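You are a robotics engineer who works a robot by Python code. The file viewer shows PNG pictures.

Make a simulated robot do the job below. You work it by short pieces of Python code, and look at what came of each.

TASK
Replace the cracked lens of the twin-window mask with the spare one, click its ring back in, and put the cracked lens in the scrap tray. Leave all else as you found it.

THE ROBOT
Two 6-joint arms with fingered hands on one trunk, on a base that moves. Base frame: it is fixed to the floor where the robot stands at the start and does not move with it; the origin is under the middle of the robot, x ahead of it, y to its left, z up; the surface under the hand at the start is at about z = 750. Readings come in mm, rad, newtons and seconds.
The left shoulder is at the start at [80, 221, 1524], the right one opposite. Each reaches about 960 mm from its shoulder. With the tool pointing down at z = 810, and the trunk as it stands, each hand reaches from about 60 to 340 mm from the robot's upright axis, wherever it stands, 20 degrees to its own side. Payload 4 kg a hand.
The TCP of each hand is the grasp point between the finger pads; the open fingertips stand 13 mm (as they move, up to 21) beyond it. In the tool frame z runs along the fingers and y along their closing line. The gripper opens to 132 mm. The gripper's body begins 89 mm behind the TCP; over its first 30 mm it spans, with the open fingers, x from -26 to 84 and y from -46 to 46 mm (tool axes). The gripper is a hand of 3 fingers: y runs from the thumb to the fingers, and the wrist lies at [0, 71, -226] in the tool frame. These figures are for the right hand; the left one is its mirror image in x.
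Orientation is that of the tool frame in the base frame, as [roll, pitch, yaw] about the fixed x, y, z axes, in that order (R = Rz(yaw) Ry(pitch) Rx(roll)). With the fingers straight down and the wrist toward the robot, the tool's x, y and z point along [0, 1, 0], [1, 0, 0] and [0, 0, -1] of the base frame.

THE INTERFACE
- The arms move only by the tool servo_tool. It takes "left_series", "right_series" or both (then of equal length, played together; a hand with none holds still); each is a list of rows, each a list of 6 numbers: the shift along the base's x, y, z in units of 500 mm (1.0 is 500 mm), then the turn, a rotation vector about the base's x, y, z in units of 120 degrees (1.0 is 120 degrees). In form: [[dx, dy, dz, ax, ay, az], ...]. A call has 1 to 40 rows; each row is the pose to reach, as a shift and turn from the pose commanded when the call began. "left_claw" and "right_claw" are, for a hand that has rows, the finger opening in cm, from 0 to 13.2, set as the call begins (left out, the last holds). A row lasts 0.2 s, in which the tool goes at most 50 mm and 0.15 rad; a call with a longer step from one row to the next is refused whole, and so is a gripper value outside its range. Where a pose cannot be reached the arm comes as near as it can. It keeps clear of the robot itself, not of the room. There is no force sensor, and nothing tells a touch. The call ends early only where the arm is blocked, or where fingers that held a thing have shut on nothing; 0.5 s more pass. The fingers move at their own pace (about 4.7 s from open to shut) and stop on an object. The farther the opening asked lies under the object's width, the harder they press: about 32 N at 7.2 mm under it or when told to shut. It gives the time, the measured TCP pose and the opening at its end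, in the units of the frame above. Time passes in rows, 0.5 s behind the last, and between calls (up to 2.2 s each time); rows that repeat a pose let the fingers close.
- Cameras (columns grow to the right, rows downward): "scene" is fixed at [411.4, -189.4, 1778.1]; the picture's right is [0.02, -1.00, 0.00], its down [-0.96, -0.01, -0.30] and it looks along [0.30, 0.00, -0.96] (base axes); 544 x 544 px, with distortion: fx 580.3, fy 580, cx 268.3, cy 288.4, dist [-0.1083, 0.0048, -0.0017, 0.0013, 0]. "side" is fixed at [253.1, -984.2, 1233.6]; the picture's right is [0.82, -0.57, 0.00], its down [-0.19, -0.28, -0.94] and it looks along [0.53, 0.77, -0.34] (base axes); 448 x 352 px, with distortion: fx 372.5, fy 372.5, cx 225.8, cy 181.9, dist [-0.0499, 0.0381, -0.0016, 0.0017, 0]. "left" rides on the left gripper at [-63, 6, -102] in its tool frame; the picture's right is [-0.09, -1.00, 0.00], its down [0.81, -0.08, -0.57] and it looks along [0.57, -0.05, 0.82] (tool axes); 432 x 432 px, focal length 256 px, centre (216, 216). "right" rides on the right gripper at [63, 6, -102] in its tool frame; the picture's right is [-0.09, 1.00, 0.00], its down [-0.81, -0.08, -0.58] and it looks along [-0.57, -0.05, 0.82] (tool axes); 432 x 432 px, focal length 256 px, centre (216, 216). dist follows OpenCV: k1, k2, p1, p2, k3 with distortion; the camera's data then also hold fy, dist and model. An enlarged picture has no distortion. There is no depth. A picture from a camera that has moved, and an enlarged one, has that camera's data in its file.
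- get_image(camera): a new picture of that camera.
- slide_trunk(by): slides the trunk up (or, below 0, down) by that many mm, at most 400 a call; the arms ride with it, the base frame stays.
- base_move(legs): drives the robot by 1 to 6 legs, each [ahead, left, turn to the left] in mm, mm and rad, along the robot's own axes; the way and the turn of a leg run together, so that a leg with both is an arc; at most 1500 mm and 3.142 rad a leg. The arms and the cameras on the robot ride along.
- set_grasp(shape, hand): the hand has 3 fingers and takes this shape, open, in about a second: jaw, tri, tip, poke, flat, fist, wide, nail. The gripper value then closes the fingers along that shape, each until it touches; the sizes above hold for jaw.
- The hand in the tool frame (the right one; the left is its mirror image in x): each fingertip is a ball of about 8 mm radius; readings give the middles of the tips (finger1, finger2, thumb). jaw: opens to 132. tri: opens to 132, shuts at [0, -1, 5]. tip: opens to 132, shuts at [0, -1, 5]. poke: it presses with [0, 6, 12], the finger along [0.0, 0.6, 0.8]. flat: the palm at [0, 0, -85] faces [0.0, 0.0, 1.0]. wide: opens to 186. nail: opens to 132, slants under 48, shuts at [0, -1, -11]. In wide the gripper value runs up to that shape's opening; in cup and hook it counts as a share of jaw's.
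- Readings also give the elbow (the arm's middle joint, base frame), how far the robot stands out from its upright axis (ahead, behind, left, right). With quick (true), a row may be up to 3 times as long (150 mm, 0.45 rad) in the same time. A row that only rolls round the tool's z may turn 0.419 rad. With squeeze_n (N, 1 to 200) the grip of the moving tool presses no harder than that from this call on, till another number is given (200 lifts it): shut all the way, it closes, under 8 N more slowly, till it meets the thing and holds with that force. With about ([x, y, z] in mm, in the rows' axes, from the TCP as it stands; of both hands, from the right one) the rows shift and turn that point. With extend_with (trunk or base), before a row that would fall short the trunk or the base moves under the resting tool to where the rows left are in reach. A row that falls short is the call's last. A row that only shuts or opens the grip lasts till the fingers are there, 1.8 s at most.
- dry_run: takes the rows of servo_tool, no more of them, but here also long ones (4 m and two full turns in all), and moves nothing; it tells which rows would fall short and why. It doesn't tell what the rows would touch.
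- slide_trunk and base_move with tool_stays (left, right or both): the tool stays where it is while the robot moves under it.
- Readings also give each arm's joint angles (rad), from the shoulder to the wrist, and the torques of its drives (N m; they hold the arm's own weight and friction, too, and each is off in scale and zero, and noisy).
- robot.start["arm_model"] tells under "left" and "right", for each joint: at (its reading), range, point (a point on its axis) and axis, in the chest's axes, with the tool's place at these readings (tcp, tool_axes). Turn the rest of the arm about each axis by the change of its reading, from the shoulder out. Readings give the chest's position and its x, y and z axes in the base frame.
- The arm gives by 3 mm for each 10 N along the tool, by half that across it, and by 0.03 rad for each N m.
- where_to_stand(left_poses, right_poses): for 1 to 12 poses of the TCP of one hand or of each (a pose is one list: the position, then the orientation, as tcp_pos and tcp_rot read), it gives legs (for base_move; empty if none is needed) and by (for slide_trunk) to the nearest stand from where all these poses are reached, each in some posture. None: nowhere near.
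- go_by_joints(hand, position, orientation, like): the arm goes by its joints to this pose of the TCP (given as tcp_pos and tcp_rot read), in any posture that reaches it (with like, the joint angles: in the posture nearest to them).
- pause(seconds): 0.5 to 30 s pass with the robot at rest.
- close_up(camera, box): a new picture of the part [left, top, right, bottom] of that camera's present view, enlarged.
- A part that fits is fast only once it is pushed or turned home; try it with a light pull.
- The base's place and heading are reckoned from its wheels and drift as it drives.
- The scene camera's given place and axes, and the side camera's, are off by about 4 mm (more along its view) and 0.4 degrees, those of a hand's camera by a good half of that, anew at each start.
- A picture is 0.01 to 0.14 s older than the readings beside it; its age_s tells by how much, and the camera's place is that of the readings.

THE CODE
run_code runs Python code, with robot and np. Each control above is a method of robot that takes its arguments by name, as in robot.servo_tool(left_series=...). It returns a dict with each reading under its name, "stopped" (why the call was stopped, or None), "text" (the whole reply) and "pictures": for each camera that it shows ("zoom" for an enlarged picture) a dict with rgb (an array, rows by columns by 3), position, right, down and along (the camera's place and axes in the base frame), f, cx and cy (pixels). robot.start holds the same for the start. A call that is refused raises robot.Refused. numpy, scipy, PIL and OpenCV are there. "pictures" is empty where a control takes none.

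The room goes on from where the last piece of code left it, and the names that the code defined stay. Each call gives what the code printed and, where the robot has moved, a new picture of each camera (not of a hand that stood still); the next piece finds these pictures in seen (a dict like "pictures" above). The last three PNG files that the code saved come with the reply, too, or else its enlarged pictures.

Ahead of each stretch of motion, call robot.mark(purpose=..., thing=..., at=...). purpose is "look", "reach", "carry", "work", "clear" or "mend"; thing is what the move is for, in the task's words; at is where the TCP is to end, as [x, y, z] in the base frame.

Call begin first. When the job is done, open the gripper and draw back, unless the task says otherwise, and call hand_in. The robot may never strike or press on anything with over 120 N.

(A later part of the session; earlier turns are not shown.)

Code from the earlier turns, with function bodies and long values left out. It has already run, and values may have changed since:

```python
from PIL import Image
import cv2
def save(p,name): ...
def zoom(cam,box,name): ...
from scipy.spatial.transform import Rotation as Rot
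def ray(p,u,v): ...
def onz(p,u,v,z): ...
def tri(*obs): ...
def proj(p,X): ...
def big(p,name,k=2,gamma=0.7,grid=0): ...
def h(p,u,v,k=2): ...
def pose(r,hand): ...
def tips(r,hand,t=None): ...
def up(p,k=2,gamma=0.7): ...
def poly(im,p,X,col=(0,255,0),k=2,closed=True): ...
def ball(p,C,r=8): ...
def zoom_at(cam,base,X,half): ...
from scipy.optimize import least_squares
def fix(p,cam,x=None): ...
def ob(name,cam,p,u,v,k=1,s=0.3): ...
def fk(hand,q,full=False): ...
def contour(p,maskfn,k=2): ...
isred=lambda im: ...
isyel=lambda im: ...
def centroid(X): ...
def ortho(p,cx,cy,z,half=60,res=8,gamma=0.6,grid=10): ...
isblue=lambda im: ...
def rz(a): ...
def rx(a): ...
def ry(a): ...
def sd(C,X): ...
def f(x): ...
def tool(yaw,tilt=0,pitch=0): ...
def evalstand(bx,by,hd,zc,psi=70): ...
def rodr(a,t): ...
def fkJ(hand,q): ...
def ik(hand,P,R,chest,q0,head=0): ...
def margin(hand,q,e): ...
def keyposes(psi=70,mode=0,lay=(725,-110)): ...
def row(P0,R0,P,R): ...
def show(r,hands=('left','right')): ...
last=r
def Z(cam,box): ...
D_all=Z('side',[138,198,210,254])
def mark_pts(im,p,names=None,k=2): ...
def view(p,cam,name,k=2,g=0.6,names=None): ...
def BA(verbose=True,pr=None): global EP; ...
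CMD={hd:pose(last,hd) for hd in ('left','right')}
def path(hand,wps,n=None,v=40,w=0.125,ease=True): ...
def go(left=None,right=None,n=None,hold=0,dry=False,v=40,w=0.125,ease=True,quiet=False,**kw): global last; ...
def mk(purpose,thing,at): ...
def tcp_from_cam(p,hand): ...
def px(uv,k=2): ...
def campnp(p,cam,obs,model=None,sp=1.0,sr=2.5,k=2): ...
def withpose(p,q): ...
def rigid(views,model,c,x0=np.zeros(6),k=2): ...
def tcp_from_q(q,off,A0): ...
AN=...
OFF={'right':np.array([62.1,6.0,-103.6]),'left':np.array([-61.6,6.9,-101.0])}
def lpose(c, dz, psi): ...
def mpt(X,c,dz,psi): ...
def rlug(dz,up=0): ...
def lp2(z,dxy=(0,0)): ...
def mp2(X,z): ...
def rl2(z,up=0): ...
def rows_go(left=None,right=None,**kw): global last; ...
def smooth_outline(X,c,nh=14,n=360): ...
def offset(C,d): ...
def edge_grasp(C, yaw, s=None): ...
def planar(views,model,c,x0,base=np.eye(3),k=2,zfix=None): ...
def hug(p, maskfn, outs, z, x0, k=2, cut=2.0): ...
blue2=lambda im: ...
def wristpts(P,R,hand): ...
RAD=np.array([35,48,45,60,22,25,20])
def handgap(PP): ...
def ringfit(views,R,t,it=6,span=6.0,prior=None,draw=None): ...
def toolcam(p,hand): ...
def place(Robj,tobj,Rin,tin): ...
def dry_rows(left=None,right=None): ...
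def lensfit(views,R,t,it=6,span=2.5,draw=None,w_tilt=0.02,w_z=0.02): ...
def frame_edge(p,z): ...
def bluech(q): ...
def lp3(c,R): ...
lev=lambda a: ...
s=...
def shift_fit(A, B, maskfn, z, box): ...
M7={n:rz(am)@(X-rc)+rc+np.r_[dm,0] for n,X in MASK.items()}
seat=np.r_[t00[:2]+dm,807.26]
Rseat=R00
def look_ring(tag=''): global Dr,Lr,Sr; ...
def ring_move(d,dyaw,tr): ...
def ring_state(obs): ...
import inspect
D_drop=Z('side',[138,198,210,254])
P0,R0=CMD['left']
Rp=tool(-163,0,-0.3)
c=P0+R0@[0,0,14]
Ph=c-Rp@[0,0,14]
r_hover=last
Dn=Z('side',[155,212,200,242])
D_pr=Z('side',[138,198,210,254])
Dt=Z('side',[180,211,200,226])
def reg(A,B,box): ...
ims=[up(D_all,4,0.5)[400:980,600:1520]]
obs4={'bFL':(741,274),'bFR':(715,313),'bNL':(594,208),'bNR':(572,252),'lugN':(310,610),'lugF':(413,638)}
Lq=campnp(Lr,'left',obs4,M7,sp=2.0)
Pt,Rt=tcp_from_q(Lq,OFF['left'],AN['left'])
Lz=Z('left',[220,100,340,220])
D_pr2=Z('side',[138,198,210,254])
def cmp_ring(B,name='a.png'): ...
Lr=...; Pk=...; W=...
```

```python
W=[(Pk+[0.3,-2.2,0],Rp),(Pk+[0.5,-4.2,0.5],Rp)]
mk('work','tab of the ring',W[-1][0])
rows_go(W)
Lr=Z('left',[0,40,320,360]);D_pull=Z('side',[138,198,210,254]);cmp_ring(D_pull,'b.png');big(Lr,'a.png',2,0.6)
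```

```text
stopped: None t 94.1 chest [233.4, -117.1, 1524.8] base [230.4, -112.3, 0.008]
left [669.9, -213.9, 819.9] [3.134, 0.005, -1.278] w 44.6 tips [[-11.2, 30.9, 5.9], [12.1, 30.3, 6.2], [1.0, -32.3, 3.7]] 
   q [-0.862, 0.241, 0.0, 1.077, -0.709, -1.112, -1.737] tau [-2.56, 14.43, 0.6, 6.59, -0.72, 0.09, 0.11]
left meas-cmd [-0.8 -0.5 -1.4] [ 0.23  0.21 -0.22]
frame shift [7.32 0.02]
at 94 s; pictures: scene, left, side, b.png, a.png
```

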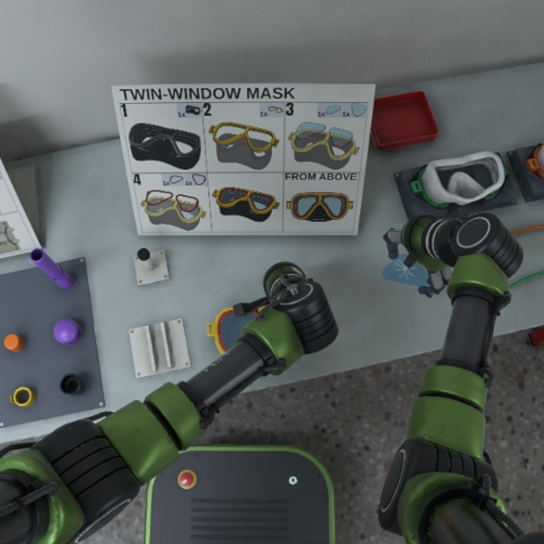

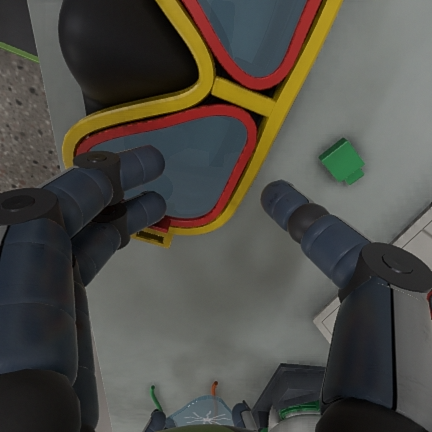

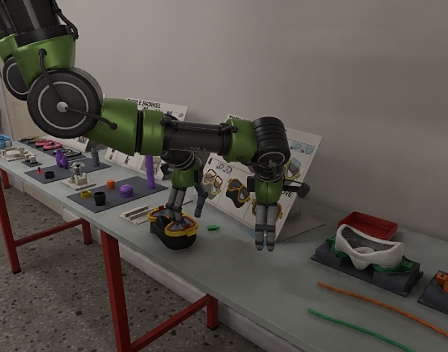

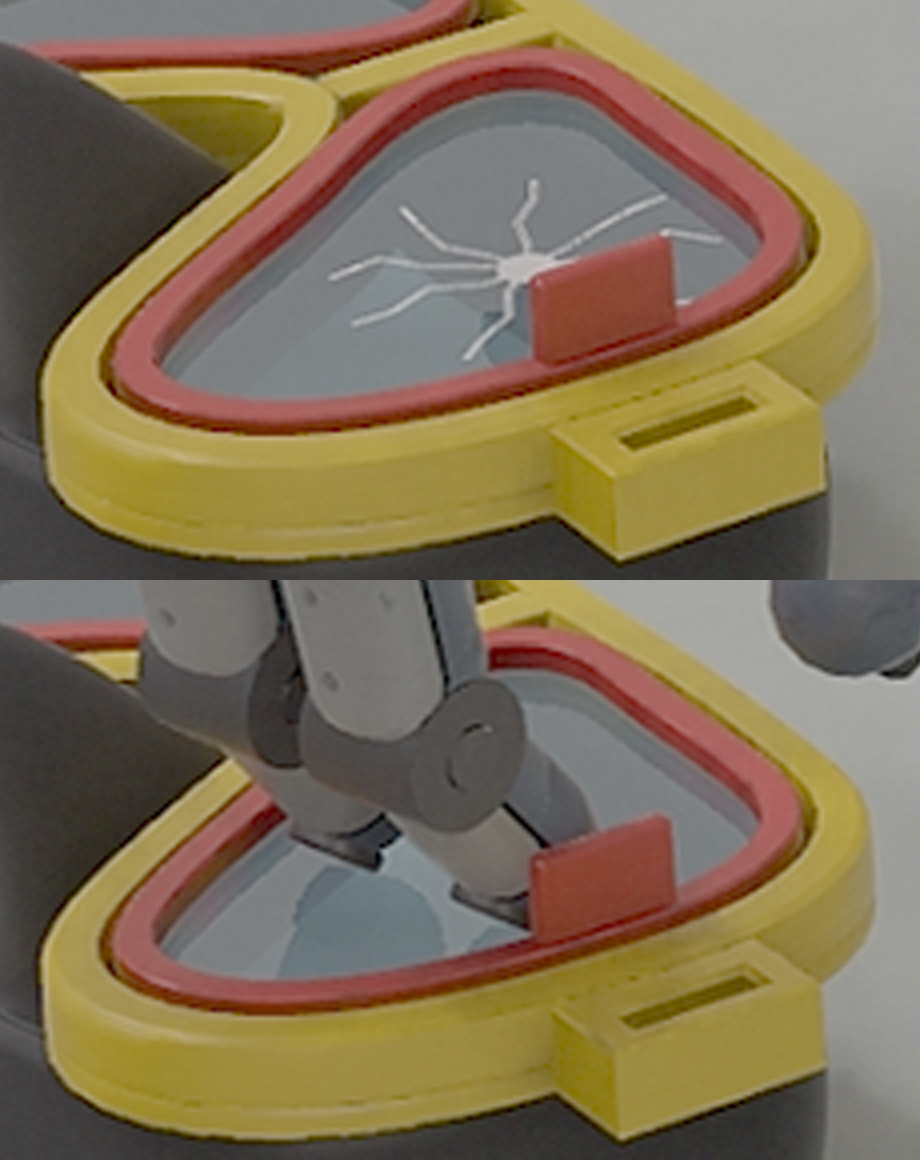

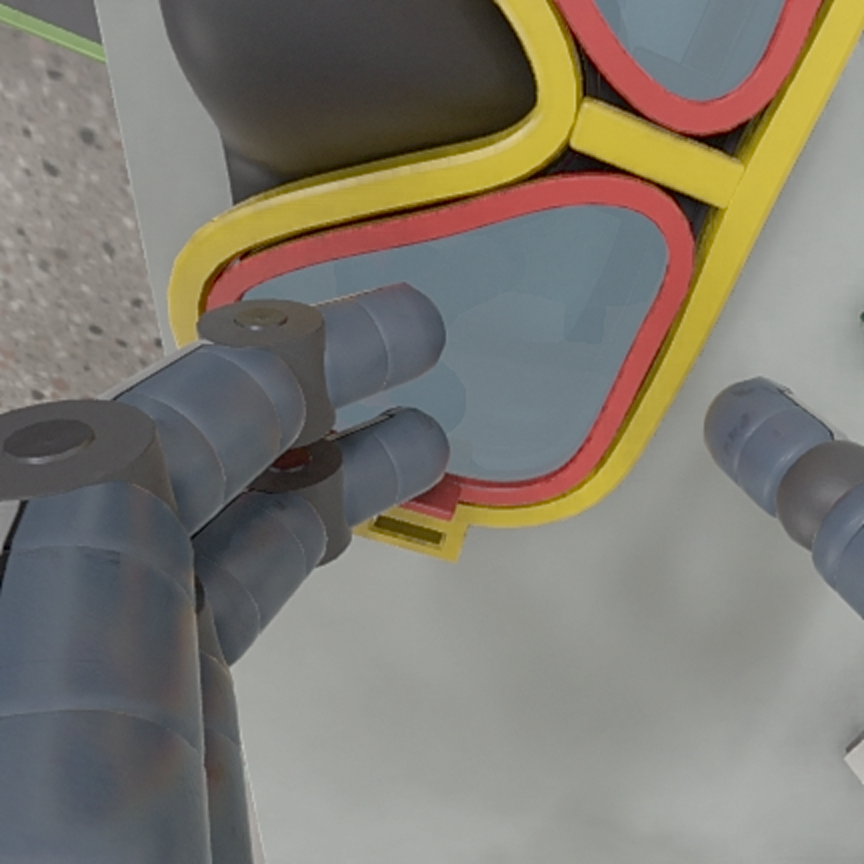

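```python
St=Z('scene',[355,70,465,180]);big(St,'a.png',2,0.6)
Dt=Z('side',[290,190,430,300]);big(Dt,'b.png',2,0.5)
Dw=robot.get_image(camera='side')['pictures']['side'];big(Dw,'c.png',3,0.6)
print(last['text'])
print(robot.start['text'][:1500])
```

```text
clock: 94.1
left_tcp_pos: [669.9, -213.9, 819.9]
left_tcp_rot: [3.134, 0.005, -1.278]
left_gripper_width: 44.6
left_shape: jaw
left_fingertips: [[-11.2, 30.9, 5.9], [12.1, 30.3, 6.2], [1.0, -32.3, 3.7]]
left_joint angles: [-0.862, 0.241, 0.0, 1.077, -0.709, -1.112, -1.737]
left_joint torques: [-2.56, 14.43, 0.6, 6.59, -0.72, 0.09, 0.11]
left_elbow: [391.2, 10.6, 1168.6]
right_tcp_pos: [744.7, -430.3, 839.4]
right_tcp_rot: [3.135, -0.002, -0.784]
right_gripper_width: 61.2
right_shape: jaw
right_fingertips: [[12.2, 40.1, 5.3], [-12.9, 39.9, 5.8], [0.2, -38.9, 4.3]]
right_joint angles: [0.36, 0.103, 0.0, 1.318, 0.677, -1.178, 1.812]
right_joint torques: [-1.18, 9.94, 0.38, 8.31, 0.43, 0.19, 0.09]
right_elbow: [383.5, -361.4, 1154.9]
left joints allow a turn about the tool's z of: [0.873, -1.396]
trunk travel left (down, up): [-777.0, 63.0]
robot x, y, heading: [230.4, -112.3, 0.008]
stands out: [580.0, 290.0, 320.0, 432.0]
chest position: [233.4, -117.1, 1524.8]
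chest axes: [[1.0, 0.0051, -0.002], [-0.0051, 1.0, 0.0011], [0.002, -0.001, 1.0]]
clock: 0.0
left_tcp_pos: [566.7, 33.2, 898.4]
left_tcp_rot: [-3.14, -0.002, 1.571]
left_gripper_width: 131.8
left_shape: jaw
left_fingertips: [[-12.3, 73.4, 4.5], [11.9, 74.5, 4.9], [0.3, -74.7, 4.0]]
left_joint angles: [-0.326, 0.679, 0.0, 0.616, 0.223, -1.957, 0.339]
left_joint torques: [-1.83, 20.22, 0.88, 6.08, -0.13, -0.62, -0.02]
left_elbow: [333.3, 135.2, 1257.9]
right_tcp_pos: [558.8, -388.4, 899.8]
right_tcp_rot: [-3.14, -0.002, 1.569]
right_gripper_width: 132.1
right_shape: jaw
right_fingertips: [[12.1, 74.3, 4.5], [-12.5, 73.8, 4.8], [0.0, -75.4, 4.6]]
right_joint angles: [0.295, 0.607, 0.0, 0.745, -0.208, -2.019, -0.319]
right_joint torques: [-1.21, 18.6, 0.87, 6.94, -0.12, -0.42, 0.13]
right_elbow: [315.6, -292.1, 1233.1]
trunk travel left (down, up): [-777.0, 63.0]
robot x, y, heading: [-0.5, -0.1, 0.002]
stands out: [700.0, 290.0, 310.0, 437.0]
chest position: [3.8, -2.2, 1524.5]
chest axes: [[1.0, 0.0, -0.0034], [0.0, 1.0, 0.001], [0.0034, -0.001, 1.0]]
at 94 s; pictures: a.png, b.png, c.png
```

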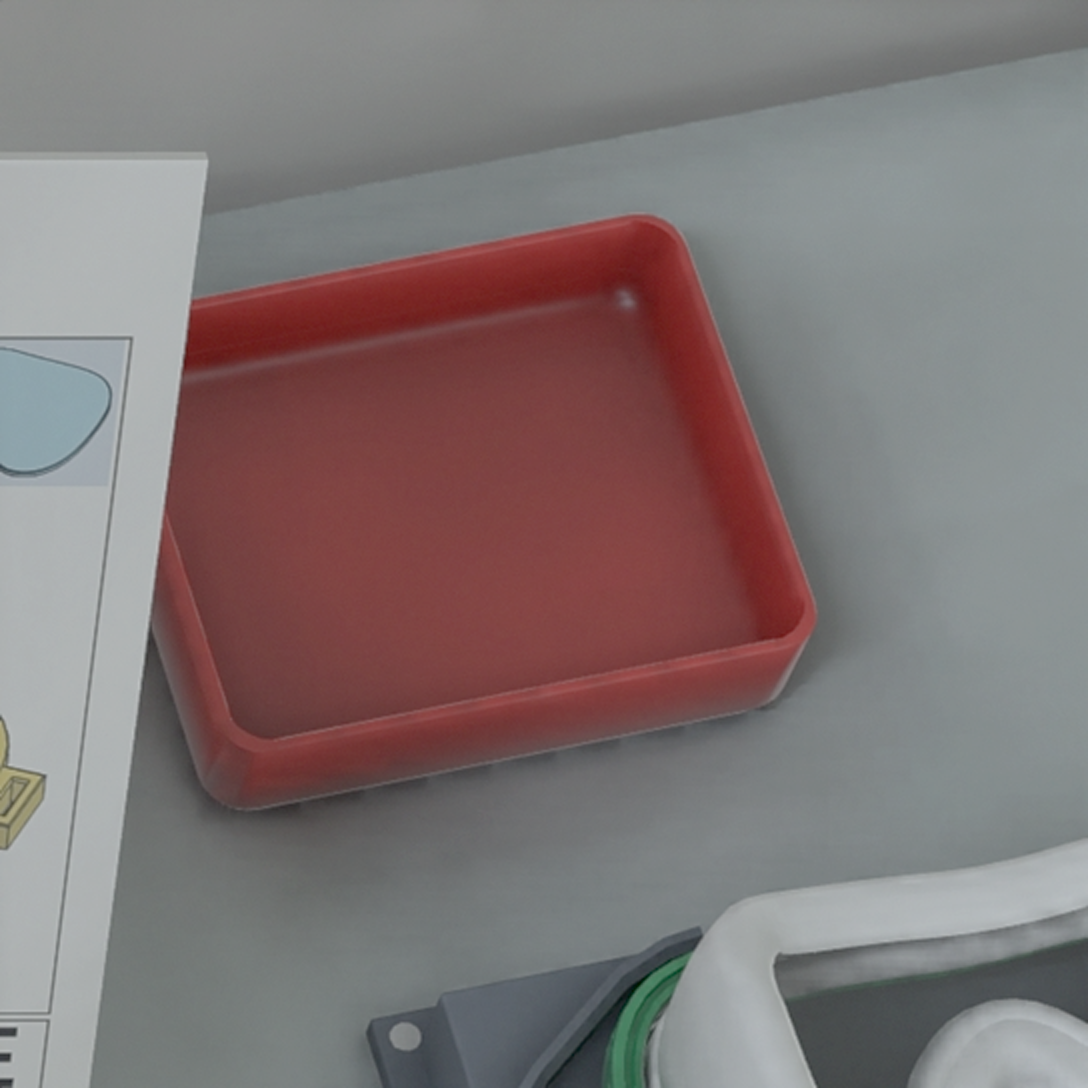

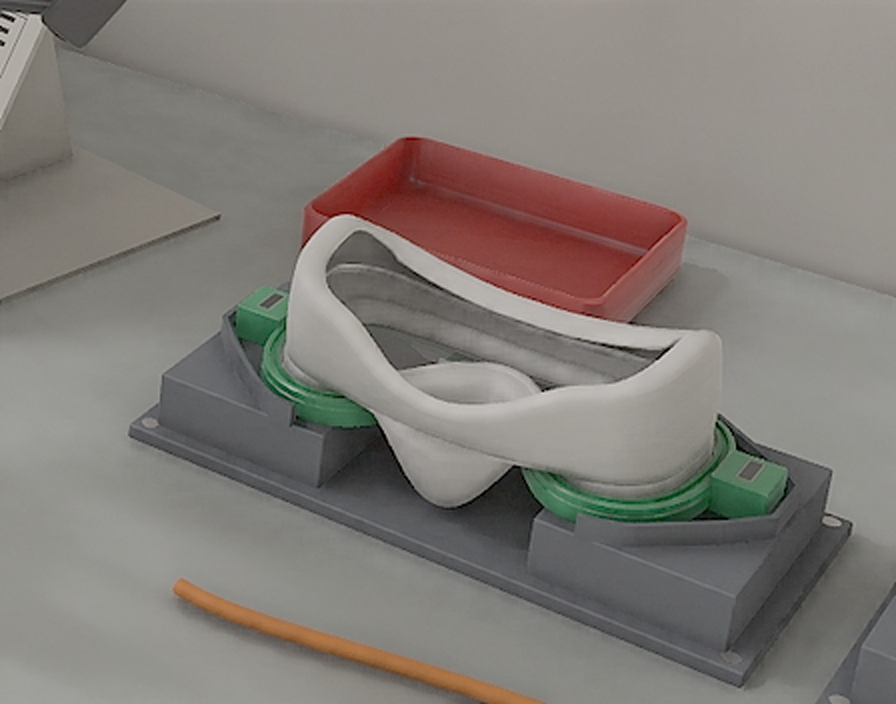

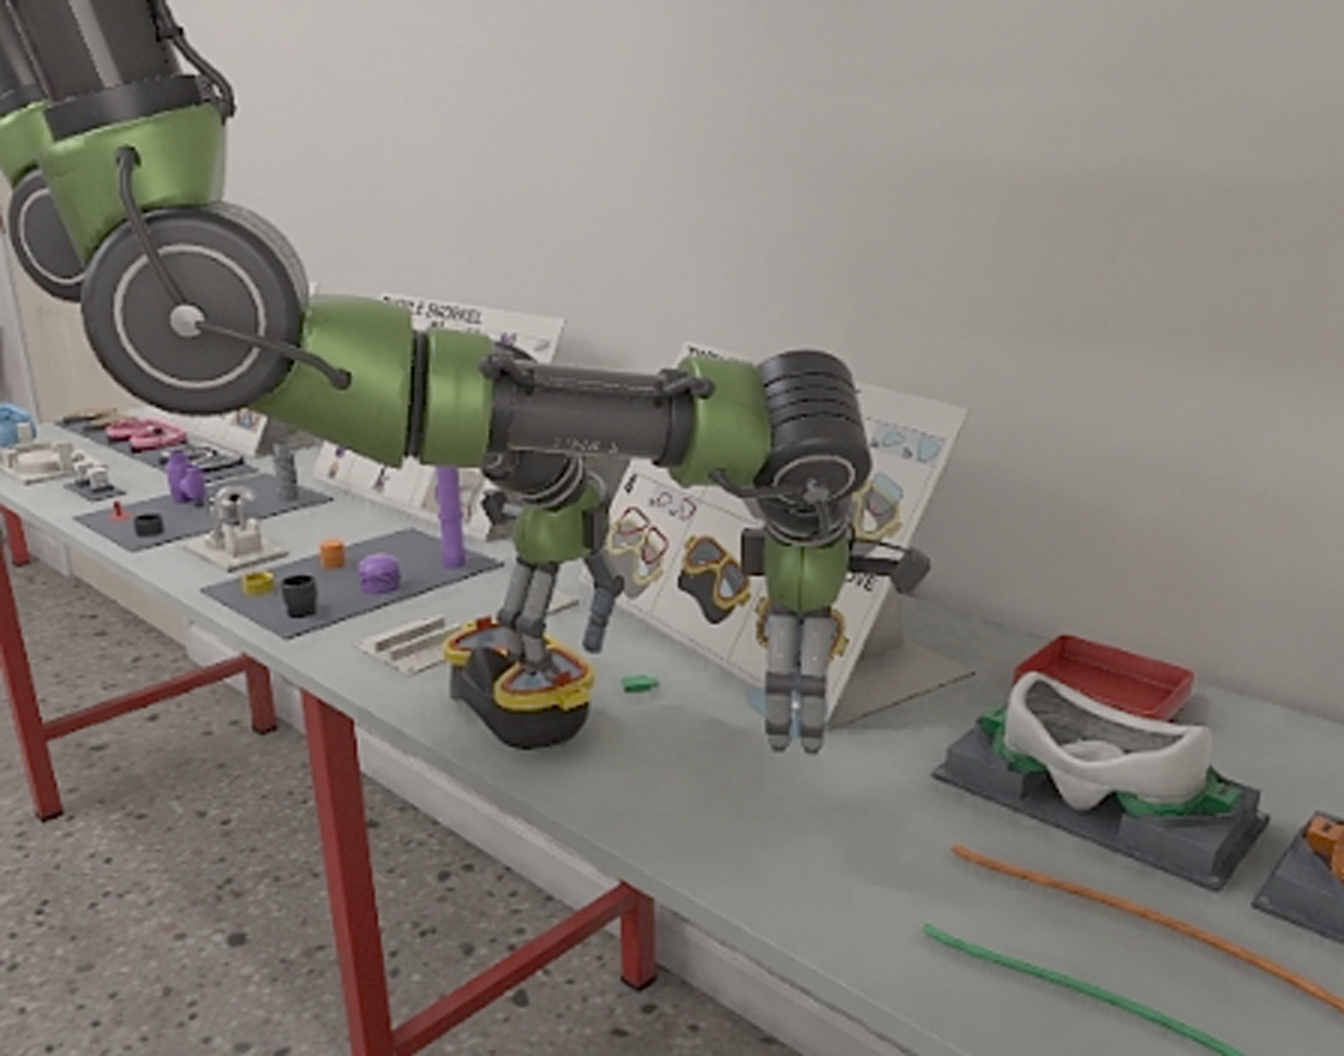

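```python
qs,qd=fix(St,'scene'),fix(Dt,'side')
E=[(qs,0,-1,[(280,750),(770,649)]),(qs,1,-1,[(810,585),(692,255)]),(qs,0,1,[(610,217),(205,297)]),(qs,1,1,[(210,700),(167,555)]),
   (qd,0,1,[(425,139),(670,209)]),(qd,1,1,[(395,143),(312,200)])]
def f(x):
    c=x[:2];A=rz(x[2])[:2,:2];r=[]
    for q,ax,sg,pp in E:
        for p in pp:
            X=np.ravel(onz(q,px(p),x[5]))[:2];r.append(((X-c)@A)[ax]*sg-x[3+ax])
    return r
s=least_squares(f,[1095,-454,13,54,63,775]);print(s.x,np.round(s.fun,1));TR=s.x
print('table back',onz(qs,px((400,178)),750),onz(qs,px((1000,65)),750))
print('bottom near edge',onz(qs,px((280,803)),750),onz(qs,px((740,712)),750))
print('board corner',tri([qs,fix(Dw,'side')],[px((208,156)),px((968,408),3)]) if True else '')
Rz_=Z('right',[0,0,432,432]);big(Rz_,'a.png',2,0.6)
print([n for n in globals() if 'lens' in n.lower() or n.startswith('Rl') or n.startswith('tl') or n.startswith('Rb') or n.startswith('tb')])
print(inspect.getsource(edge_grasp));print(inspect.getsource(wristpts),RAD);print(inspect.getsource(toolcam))
```

```text
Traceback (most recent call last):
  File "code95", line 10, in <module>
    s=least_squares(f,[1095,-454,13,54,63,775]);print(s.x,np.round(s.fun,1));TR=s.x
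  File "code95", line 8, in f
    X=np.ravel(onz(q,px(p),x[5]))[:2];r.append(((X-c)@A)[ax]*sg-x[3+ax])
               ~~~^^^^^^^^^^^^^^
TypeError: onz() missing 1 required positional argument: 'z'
at 94 s; pictures: none, as the robot has not moved
```

```python
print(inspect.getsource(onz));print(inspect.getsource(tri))
def f(x):
    c=x[:2];A=rz(x[2])[:2,:2];r=[]
    for q,ax,sg,pp in E:
        for p in pp:
            X=np.ravel(onz(q,*px(p),x[5]))[:2];r.append(((X-c)@A)[ax]*sg-x[3+ax])
    return r
s=least_squares(f,[1095,-454,13,54,63,775]);print(s.x,np.round(s.fun,1));TR=s.x
print('table back',onz(qs,*px((400,178)),750),onz(qs,*px((1000,65)),750))
print('bottom near edge',onz(qs,*px((280,803)),750),onz(qs,*px((740,712)),750))
Rz_=Z('right',[0,0,432,432]);big(Rz_,'a.png',2,0.6)
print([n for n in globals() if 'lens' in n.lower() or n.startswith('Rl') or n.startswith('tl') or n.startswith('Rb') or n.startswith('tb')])
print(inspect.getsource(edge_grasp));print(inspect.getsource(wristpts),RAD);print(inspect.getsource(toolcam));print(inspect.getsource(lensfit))
```

```text
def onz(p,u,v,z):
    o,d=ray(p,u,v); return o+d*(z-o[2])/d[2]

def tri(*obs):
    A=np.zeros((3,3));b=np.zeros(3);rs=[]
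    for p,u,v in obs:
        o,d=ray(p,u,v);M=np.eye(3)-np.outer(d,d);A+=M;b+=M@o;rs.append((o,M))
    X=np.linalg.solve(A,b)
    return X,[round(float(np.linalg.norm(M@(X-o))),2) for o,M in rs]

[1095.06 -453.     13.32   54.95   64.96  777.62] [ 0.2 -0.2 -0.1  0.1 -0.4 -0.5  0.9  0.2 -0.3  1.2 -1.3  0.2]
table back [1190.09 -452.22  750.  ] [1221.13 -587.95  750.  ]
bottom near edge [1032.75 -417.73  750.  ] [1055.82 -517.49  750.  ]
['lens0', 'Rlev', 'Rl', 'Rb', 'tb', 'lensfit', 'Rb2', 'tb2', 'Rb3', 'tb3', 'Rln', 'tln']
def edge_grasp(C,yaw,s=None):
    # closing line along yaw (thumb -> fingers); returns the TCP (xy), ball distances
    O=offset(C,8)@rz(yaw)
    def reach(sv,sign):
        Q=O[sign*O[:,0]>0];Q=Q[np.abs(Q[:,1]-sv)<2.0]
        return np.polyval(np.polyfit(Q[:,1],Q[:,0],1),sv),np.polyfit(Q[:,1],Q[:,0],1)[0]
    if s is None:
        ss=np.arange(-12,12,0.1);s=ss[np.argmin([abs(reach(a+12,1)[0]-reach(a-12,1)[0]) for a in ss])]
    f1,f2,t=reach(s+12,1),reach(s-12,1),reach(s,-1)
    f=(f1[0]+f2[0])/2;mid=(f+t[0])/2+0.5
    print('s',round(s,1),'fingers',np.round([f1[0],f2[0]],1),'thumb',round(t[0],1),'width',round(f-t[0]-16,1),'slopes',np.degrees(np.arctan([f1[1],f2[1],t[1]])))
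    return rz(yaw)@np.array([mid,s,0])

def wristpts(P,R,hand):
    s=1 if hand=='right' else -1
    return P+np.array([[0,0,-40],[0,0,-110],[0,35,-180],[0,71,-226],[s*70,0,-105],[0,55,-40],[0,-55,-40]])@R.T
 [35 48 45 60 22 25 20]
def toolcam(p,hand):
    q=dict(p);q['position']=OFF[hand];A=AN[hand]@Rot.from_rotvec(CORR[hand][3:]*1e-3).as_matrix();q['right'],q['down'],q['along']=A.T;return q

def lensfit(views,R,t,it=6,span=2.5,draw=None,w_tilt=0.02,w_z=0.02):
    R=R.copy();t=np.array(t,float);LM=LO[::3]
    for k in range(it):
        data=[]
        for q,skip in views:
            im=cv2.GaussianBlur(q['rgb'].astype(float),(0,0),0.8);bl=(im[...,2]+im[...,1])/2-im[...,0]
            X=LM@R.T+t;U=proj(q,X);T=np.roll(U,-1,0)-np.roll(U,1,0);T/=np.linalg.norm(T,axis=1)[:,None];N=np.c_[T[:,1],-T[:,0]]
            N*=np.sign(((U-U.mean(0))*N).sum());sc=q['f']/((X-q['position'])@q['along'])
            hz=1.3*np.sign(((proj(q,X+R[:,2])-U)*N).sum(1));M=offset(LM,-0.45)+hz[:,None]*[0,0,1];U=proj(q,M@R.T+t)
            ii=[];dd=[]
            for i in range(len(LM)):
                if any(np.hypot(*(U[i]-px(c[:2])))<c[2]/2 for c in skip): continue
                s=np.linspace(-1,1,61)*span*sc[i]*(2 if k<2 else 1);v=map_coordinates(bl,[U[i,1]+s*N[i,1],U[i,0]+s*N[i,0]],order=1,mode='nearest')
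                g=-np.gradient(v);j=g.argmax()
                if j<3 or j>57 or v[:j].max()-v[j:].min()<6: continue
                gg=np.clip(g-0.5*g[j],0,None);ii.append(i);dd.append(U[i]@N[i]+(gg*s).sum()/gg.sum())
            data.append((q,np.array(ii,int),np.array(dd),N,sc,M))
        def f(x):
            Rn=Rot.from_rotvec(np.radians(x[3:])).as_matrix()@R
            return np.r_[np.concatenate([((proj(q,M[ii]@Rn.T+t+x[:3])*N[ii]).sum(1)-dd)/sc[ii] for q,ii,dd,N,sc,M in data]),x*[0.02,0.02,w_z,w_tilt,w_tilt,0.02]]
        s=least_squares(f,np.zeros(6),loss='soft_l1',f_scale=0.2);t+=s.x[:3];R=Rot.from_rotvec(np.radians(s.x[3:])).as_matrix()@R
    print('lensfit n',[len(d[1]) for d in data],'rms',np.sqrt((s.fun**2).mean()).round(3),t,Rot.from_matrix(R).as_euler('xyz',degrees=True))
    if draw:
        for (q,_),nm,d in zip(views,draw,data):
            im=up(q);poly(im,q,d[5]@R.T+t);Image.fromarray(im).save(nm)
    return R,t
at 94 s; pictures: a.png
```

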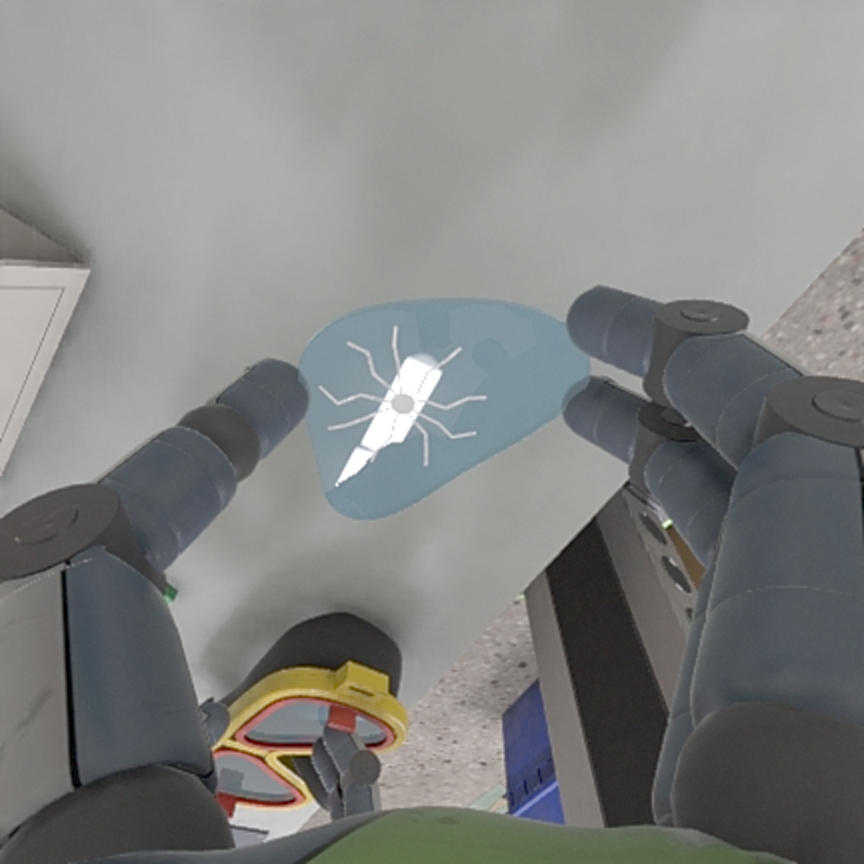

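```python
qr=fix(Rz_,'right')
for p in [(525,600),(570,815),(543,575),(603,825),(594,520),(668,715),(625,492)]:
    o,d=ray(qr,*px(p));print(p,'slope',d[1]/d[0],'x at y=-112:',o[0]+d[0]*(-112-o[1])/d[1])
qt=toolcam(Rz_,'right')
LT=np.array([onz(qt,*px(p),4.5) for p in [(300,362),(320,325),(370,303),(450,298),(520,308),(570,325),(592,355),(585,390),(540,425),(470,468),(410,505),(370,520),(335,512),(318,470),(306,410)]]);print(LT[:,:2].round(0).tolist())
At=rz(TR[2]);Ct=np.r_[TR[:2],0]
def handballs(w):
    yf=w/2+9;yt=w/2+8.5
    B=[(s*12,yf,5,8) for s in(1,-1)]+[(s*15,yf+12.5,-11,9.5) for s in(1,-1)]+[(s*15,yf+17,-35,10) for s in(1,-1)]+[(0,-yt,4,9.5),(0,-yt-5,-20,10)]+[(s*17,yf+3,15,0.5) for s in(1,-1)]
    return np.array(B+[(a,b,4.5,1.5) for a,b,_ in LT],float)
def trayclear(P,R,w):
    B=handballs(w);X=(P+B[:,:3]@R.T-Ct)@At;out=[]
    for ax,h in((0,TR[3]-4.5),(1,TR[4]-4.5)):
        for sg in(1,-1):
            dx=h-sg*X[:,ax];dz=np.maximum(X[:,2]-778,0);out.append((np.where(dx>0,np.hypot(dx,dz),np.where(dz>0,dz,dx))-B[:,3]).min())
    return np.array(out),(X[:,2]-B[:,3])
from scipy.optimize import minimize
cands={}
for yaw in(-100,-110,-120,-135):
  for tl in(15,22,28):
    R=tool(yaw,tl);z=753.5-trayclear(np.zeros(3),R,61)[1].min()
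    s=minimize(lambda x:-trayclear(np.r_[x,z],R,70)[0].min(),TR[:2]+[1,1],method='Nelder-Mead',options={'initial_simplex':TR[:2]+np.array([[0,0],[5,0],[0,5.]])});P=np.r_[s.x,z];cands[yaw,tl]=(P,R)
    ms=[]
    for b in [(410,-275,0.22,0),(440,-290,0.22,0),(440,-290,0.0,0),(350,-250,0.15,-120)]:
        q,e=ik('right',P,R,np.array([b[0]+2,b[1]-4,1524+b[3]]),last['right_joint angles'],b[2]);ms.append((round(margin('right',q,e),2),round(q[3],2)))
    print(yaw,tl,P,trayclear(P,R,70)[0],np.array(ms).tolist())
P,R=cands[-120,22]
print(robot.where_to_stand(right_poses=[[float(a) for a in np.r_[P,Rot.from_matrix(R).as_euler('xyz')]]])['text'])
```

```text
(525, 600) slope -0.7798261031774452 x at y=-112: 317.7040767480247
(570, 815) slope -0.765961311145712 x at y=-112: 309.20562938522687
(543, 575) slope -0.6994990211806631 x at y=-112: 263.78928366293917
(603, 825) slope -0.6932119770988157 x at y=-112: 259.0422297077471
(594, 520) slope -0.49102842202974106 x at y=-112: 41.56991784881802
(668, 715) slope -0.48807820947382563 x at y=-112: 37.062912342963386
(625, 492) slope -0.3767234293468391 x at y=-112: -184.66871603619677
[[9.0, -30.0], [18.0, -24.0], [22.0, -11.0], [22.0, 6.0], [18.0, 21.0], [13.0, 32.0], [5.0, 38.0], [-5.0, 37.0], [-14.0, 27.0], [-26.0, 8.0], [-38.0, -10.0], [-43.0, -22.0], [-39.0, -32.0], [-23.0, -33.0], [-4.0, -32.0]]
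-100 15 [1096.01 -445.89  772.89] [20.06  5.32  4.72  4.72] [[-1.47, 0.28], [0.16, 0.61], [-1.01, 0.25], [0.2, 0.65]]
-100 22 [1103.1  -446.16  775.42] [12.97 11.52  6.8   6.8 ] [[-0.1, 0.35], [0.25, 0.7], [-2.09, 0.46], [0.33, 0.78]]
-100 28 [1102.29 -448.74  779.33] [14.   10.11  9.28  9.28] [[0.12, 0.57], [0.34, 0.79], [-0.12, 0.33], [0.45, 0.9]]
-110 15 [1103.77 -444.9   772.89] [5.86 5.86 6.37 6.32] [[-1.32, 0.25], [0.17, 0.62], [-1.56, 0.25], [0.23, 0.68]]
-110 22 [1104.95 -449.58  775.42] [ 5.4   5.4  11.75  6.46] [[0.02, 0.47], [0.3, 0.75], [-1.21, 0.25], [0.38, 0.83]]
-110 28 [1104.59 -448.98  779.33] [ 5.29  5.29 12.83 10.29] [[0.17, 0.62], [0.37, 0.82], [-0.04, 0.41], [0.49, 0.94]]
-120 15 [1104.15 -446.61  772.89] [0.04 0.04 6.52 8.62] [[-0.34, 0.25], [0.23, 0.68], [-0.73, 0.25], [0.29, 0.74]]
-120 22 [1106.14 -454.82  775.42] [-0.34 -0.34 16.38  6.13] [[0.07, 0.52], [0.32, 0.77], [-0.77, 0.25], [0.41, 0.86]]
-120 28 [1105.42 -453.28  779.33] [-0.27 -0.27 16.19  7.97] [[0.19, 0.64], [0.38, 0.83], [-0.02, 0.43], [0.5, 0.95]]
-135 15 [1095.06 -453.    772.89] [ 3.39 -7.87 11.01 13.4 ] [[0.08, 0.53], [0.32, 0.77], [-0.8, 0.25], [0.4, 0.85]]
-135 22 [1095.06 -453.    775.42] [ 3.15 -7.5  12.75 16.57] [[0.18, 0.63], [0.38, 0.83], [-0.06, 0.39], [0.49, 0.94]]
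-135 28 [1095.06 -453.    779.33] [ 2.95 -5.5  14.59 16.51] [[0.23, 0.68], [0.4, 0.85], [0.03, 0.48], [0.55, 1.0]]
legs: [[225.0, -150.0, 0.0]]
by: -200.0
at 94 s; pictures: scene, side
```

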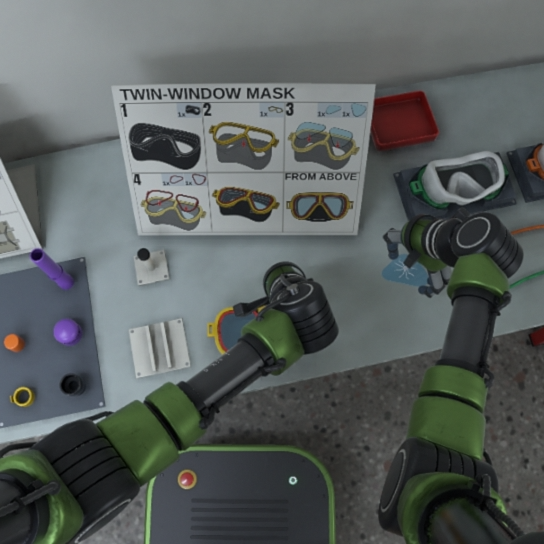

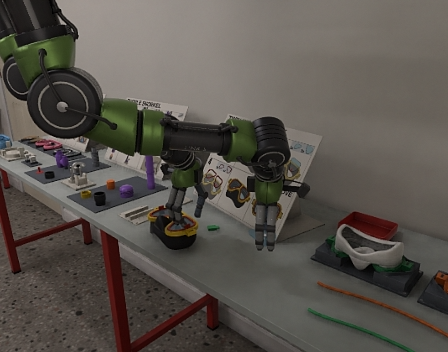

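```python
Rf=tool(-105,22);z=753.5-trayclear(np.zeros(3),Rf,61)[1].min()
s=minimize(lambda x:np.sum(np.exp(-trayclear(np.r_[x,z],Rf,70)[0]/2)),TR[:2]+[6,4],method='Nelder-Mead',options={'initial_simplex':TR[:2]+np.array([[3,3],[8,3],[3,8.]])});Pf=np.r_[s.x,z]
print(Pf,trayclear(Pf,Rf,70)[0])
B0=np.array(last['robot x, y, heading']);B1=np.array([425,-370,0.30])
q,e=ik('right',Pf,Rf,np.array([B1[0]+2,B1[1]-4,1524]),last['right_joint angles'],B1[2]);print(q,margin('right',q,e))
th=B1[2]-B0[2];ch=rz(-np.degrees(B0[2]+th/2))[:2,:2]@(B1-B0)[:2]*(th/2)/np.sin(th/2);leg=[float(ch[0]),float(ch[1]),float(th)];print('leg',leg)
def basepose(t):
    a=th*t;return B0[:2]+rz(np.degrees(B0[2]+a/2))[:2,:2]@ch*t*np.sinc(a/2/np.pi),B0[2]+a
PR=np.array([750,-435,895.]);RR=tool(-105-np.degrees(th),22);PL=np.array([500,110,945.]);RL=tool(-125)
for t in np.linspace(0,1,11):
    b,h=basepose(t);A=rz(np.degrees(h))[:2,:2];D=rz(np.degrees(h-B0[2]))
    lg=(np.array([[518,120],[518,68],[570,68]])-b)@A;cl=(np.linalg.norm(np.maximum(lg-[238-60,230-60],0),axis=1)-60).min()
    pr=np.r_[b,0]+D@(PR-np.r_[B0[:2],0]);pl=np.r_[b,0]+D@(PL-np.r_[B0[:2],0])
    wp=wristpts(pr,D@RR,'right');e0=np.array([840,-352,755.]);e1=np.array([990,-352,1015.]);u=np.clip((wp-e0)@(e1-e0)/((e1-e0)@(e1-e0)),0,1)
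    print(round(t,1),b,'leg gap',round(cl),'R',pr,'board gap',round((np.linalg.norm(wp-e0-u[:,None]*(e1-e0),axis=1)-RAD).min()),'L',pl)
Sw=Z('scene',[390,120,530,260]);big(Sw,'a.png',2,0.6)
print('white mask top',tri((qs,*px((750,915))),(qd,*px((342,218)))))
Du=Z('side',[80,230,448,352]);big(Du,'b.png',2,0.5)
Pk2=CMD['left'][0]
PP=go([(Pk2+[0,3,2],Rp),(Pk2+[-3,8,45],Rp),(PL,RL)],[(PR,RR)],dry=True);handgap(PP)
```

```text
[1103.96 -445.86  775.42] [8.7  8.69 8.48 7.7 ]
[ 0.14  0.36  0.    0.69  0.92 -0.63  1.2 ] 0.241618068134421
leg [153.31195501245446, -285.5135672131171, 0.292]
0.0 [ 230.4 -112.3] leg gap 51 R [ 750. -435.  895.] board gap 135 L [500. 110. 945.]
0.1 [ 246.37 -140.5 ] leg gap 45 R [ 775.17 -447.89  895.  ] board gap 118 L [509.37  89.58 945.  ]
0.2 [ 263.16 -168.21] leg gap 44 R [ 800.71 -460.04  895.  ] board gap 103 L [519.33  69.44 945.  ]
0.3 [ 280.75 -195.43] leg gap 49 R [ 826.59 -471.44  895.  ] board gap 90 L [529.87  49.6  945.  ]
0.4 [ 299.13 -222.12] leg gap 58 R [ 852.79 -482.07  895.  ] board gap 81 L [540.99  30.08 945.  ]
0.5 [ 318.28 -248.27] leg gap 71 R [ 879.3  -491.94  895.  ] board gap 76 L [552.67  10.89 945.  ]
0.6 [ 338.18 -273.84] leg gap 87 R [ 906.08 -501.03  895.  ] board gap 76 L [564.91  -7.95 945.  ]
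0.7 [ 358.82 -298.82] leg gap 104 R [ 933.11 -509.33  895.  ] board gap 81 L [577.69 -26.42 945.  ]
0.8 [ 380.19 -323.19] leg gap 124 R [ 960.37 -516.84  895.  ] board gap 89 L [591.01 -44.52 945.  ]
0.9 [ 402.25 -346.92] leg gap 144 R [ 987.84 -523.56  895.  ] board gap 102 L [604.84 -62.21 945.  ]
1.0 [ 425. -370.] leg gap 164 R [1015.5  -529.46  895.  ] board gap 116 L [619.19 -79.5  945.  ]
white mask top (array([ 952.88, -485.42,  833.27]), [6.22, 6.22])
left 13 margins [0.65 0.77 0.74 0.65 0.57 0.5  0.44 0.4  0.38 0.4  0.41 0.36 0.35] q [-0.35 -0.61  0.    2.21 -0.68 -1.43 -1.81]
right 13 margins [0.83 0.83 0.83 0.84 0.84 0.85 0.85 0.86 0.87 0.87 0.88 0.88 0.88] q [ 0.34 -0.08  0.    1.63  0.68 -1.12  1.48]
every row is in reach
left fingertips at the last pose, as now bent (base frame): [[472.0, 91.0, 939.0], [492.0, 78.0, 939.0], [518.0, 136.0, 941.0]]
right fingertips at the last pose, as now bent (base frame): [[740.0, -475.0, 895.0], [722.0, -464.0, 885.0], [772.0, -402.0, 891.0]]
hand gap [137. 137. 143. 152. 165. 185. 211. 243. 282. 327. 375. 407. 419.]
at 94 s; pictures: scene, side, a.png, b.png
```

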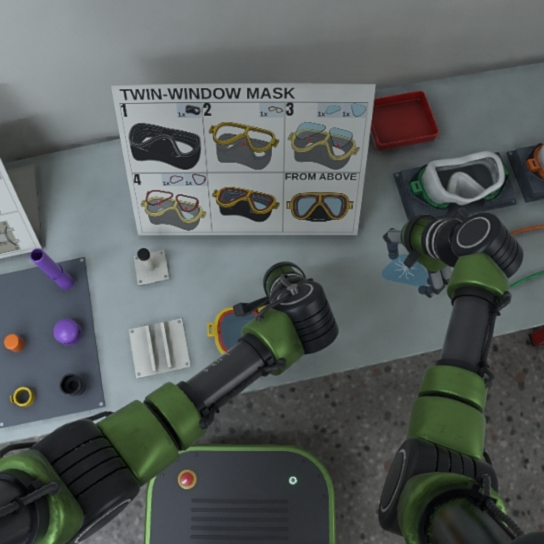

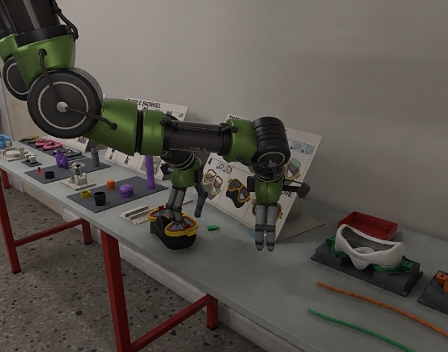

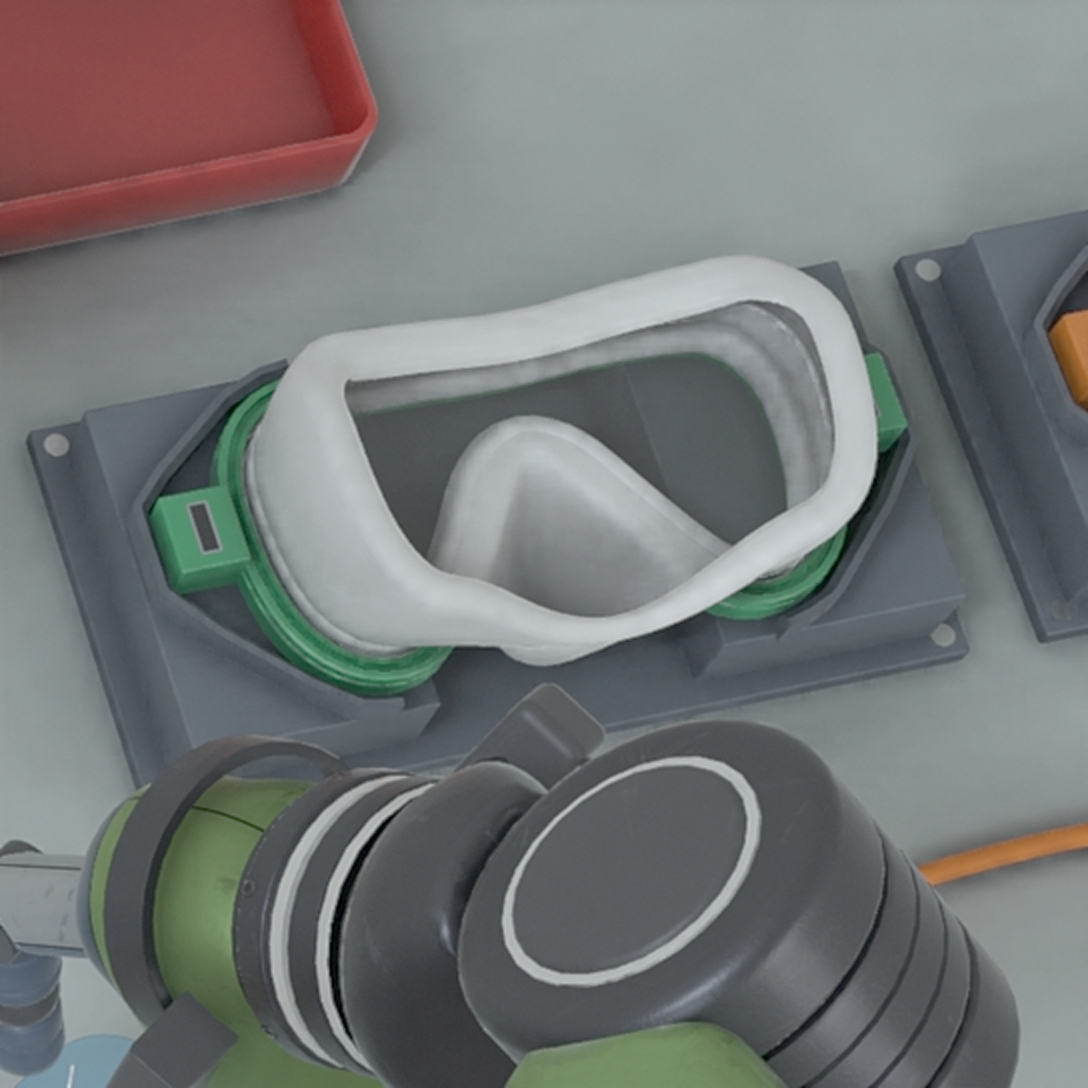

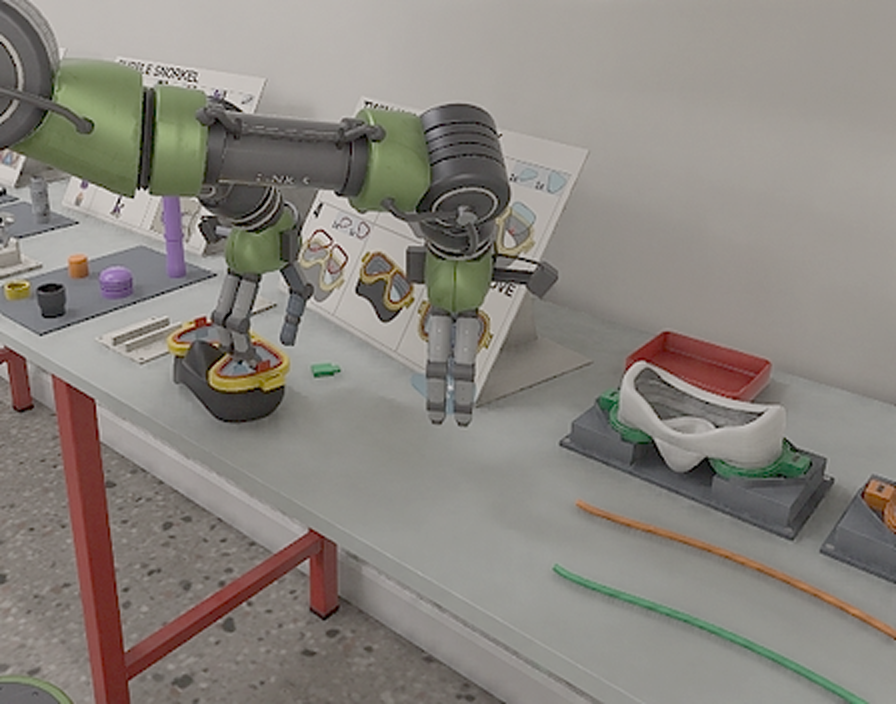

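```python
PR=np.array([750,-435,900.]);PL=np.array([505,110,940.])
mk('clear','twin-window mask',PL)
rows_go([(Pk2+[0,3.5,2],Rp),(Pk2+[-1,7,16],Rp),(Pk2+[-6,14,42],Rp)])
go([(CMD['left'][0]+[-45,85,45],tool(-153)),(PL,RL)],[(PR,RR)],left_claw=13.2)
D_fin=Z('side',[138,198,210,254]);cmp_ring(D_fin,'a.png')
S_fin=Z('scene',[195,265,335,405]);big(S_fin,'b.png',2,0.7)
S_r=Z('scene',[245,290,325,370])
ringfit([fix(S_r,'scene'),fix(D_fin,'side')],Rseat,seat+[1.5,-1,0],span=3.0)
big(robot.start['pictures']['scene'],'c.png',2,0.6)
```

```text
stopped: None t 95.2 chest [233.1, -116.9, 1524.8] base [230.4, -112.3, 0.008]
left [662.6, -198.2, 863.0] [3.134, 0.004, -1.278] w 44.6 tips [[-11.2, 30.9, 5.9], [12.1, 30.3, 6.2], [1.0, -32.3, 3.7]] 
   q [-0.85, 0.155, 0.0, 1.323, -0.663, -1.227, -1.855] tau [-1.6, 12.45, 0.87, 7.3, -0.6, -0.02, -0.03]
left meas-cmd [-2.1  1.2 -0.3] [ 0.18  0.2  -0.22]
stopped: None t 98.1 chest [230.6, -116.4, 1524.3] base [230.4, -112.3, 0.008]
left [503.6, 109.1, 939.0] [3.141, 0.005, -0.62] w 132.0 tips [[-11.5, 73.9, 5.6], [11.4, 74.2, 4.6], [-0.2, -74.9, 3.3]] 
   q [-0.339, -0.599, 0.0, 2.201, -0.674, -1.415, -1.815] tau [-2.53, -2.89, 0.77, 6.73, -0.92, -0.01, 0.05]
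right [750.0, -432.2, 900.7] [3.137, -0.386, -0.553] w 61.2 tips [[12.2, 40.1, 5.3], [-12.9, 39.9, 5.8], [0.2, -38.9, 4.3]] 
   q [0.33, -0.084, 0.0, 1.656, 0.663, -1.129, 1.504] tau [-1.34, 6.54, 0.48, 8.81, 0.36, 0.42, -0.02]
left meas-cmd [-1.4 -0.9 -1. ] [ 0.14  0.25 -0.52]
right meas-cmd [0.  2.8 0.7] [-0.27  0.03 -0.05]
frame shift [7.6  0.12]
ringfit n [103, 83] rms 0.125 [ 648.74 -216.16  807.25] [-0.05 -0.51  0.56]
at 98 s; pictures: scene, right, left, side, a.png, b.png, c.png
```

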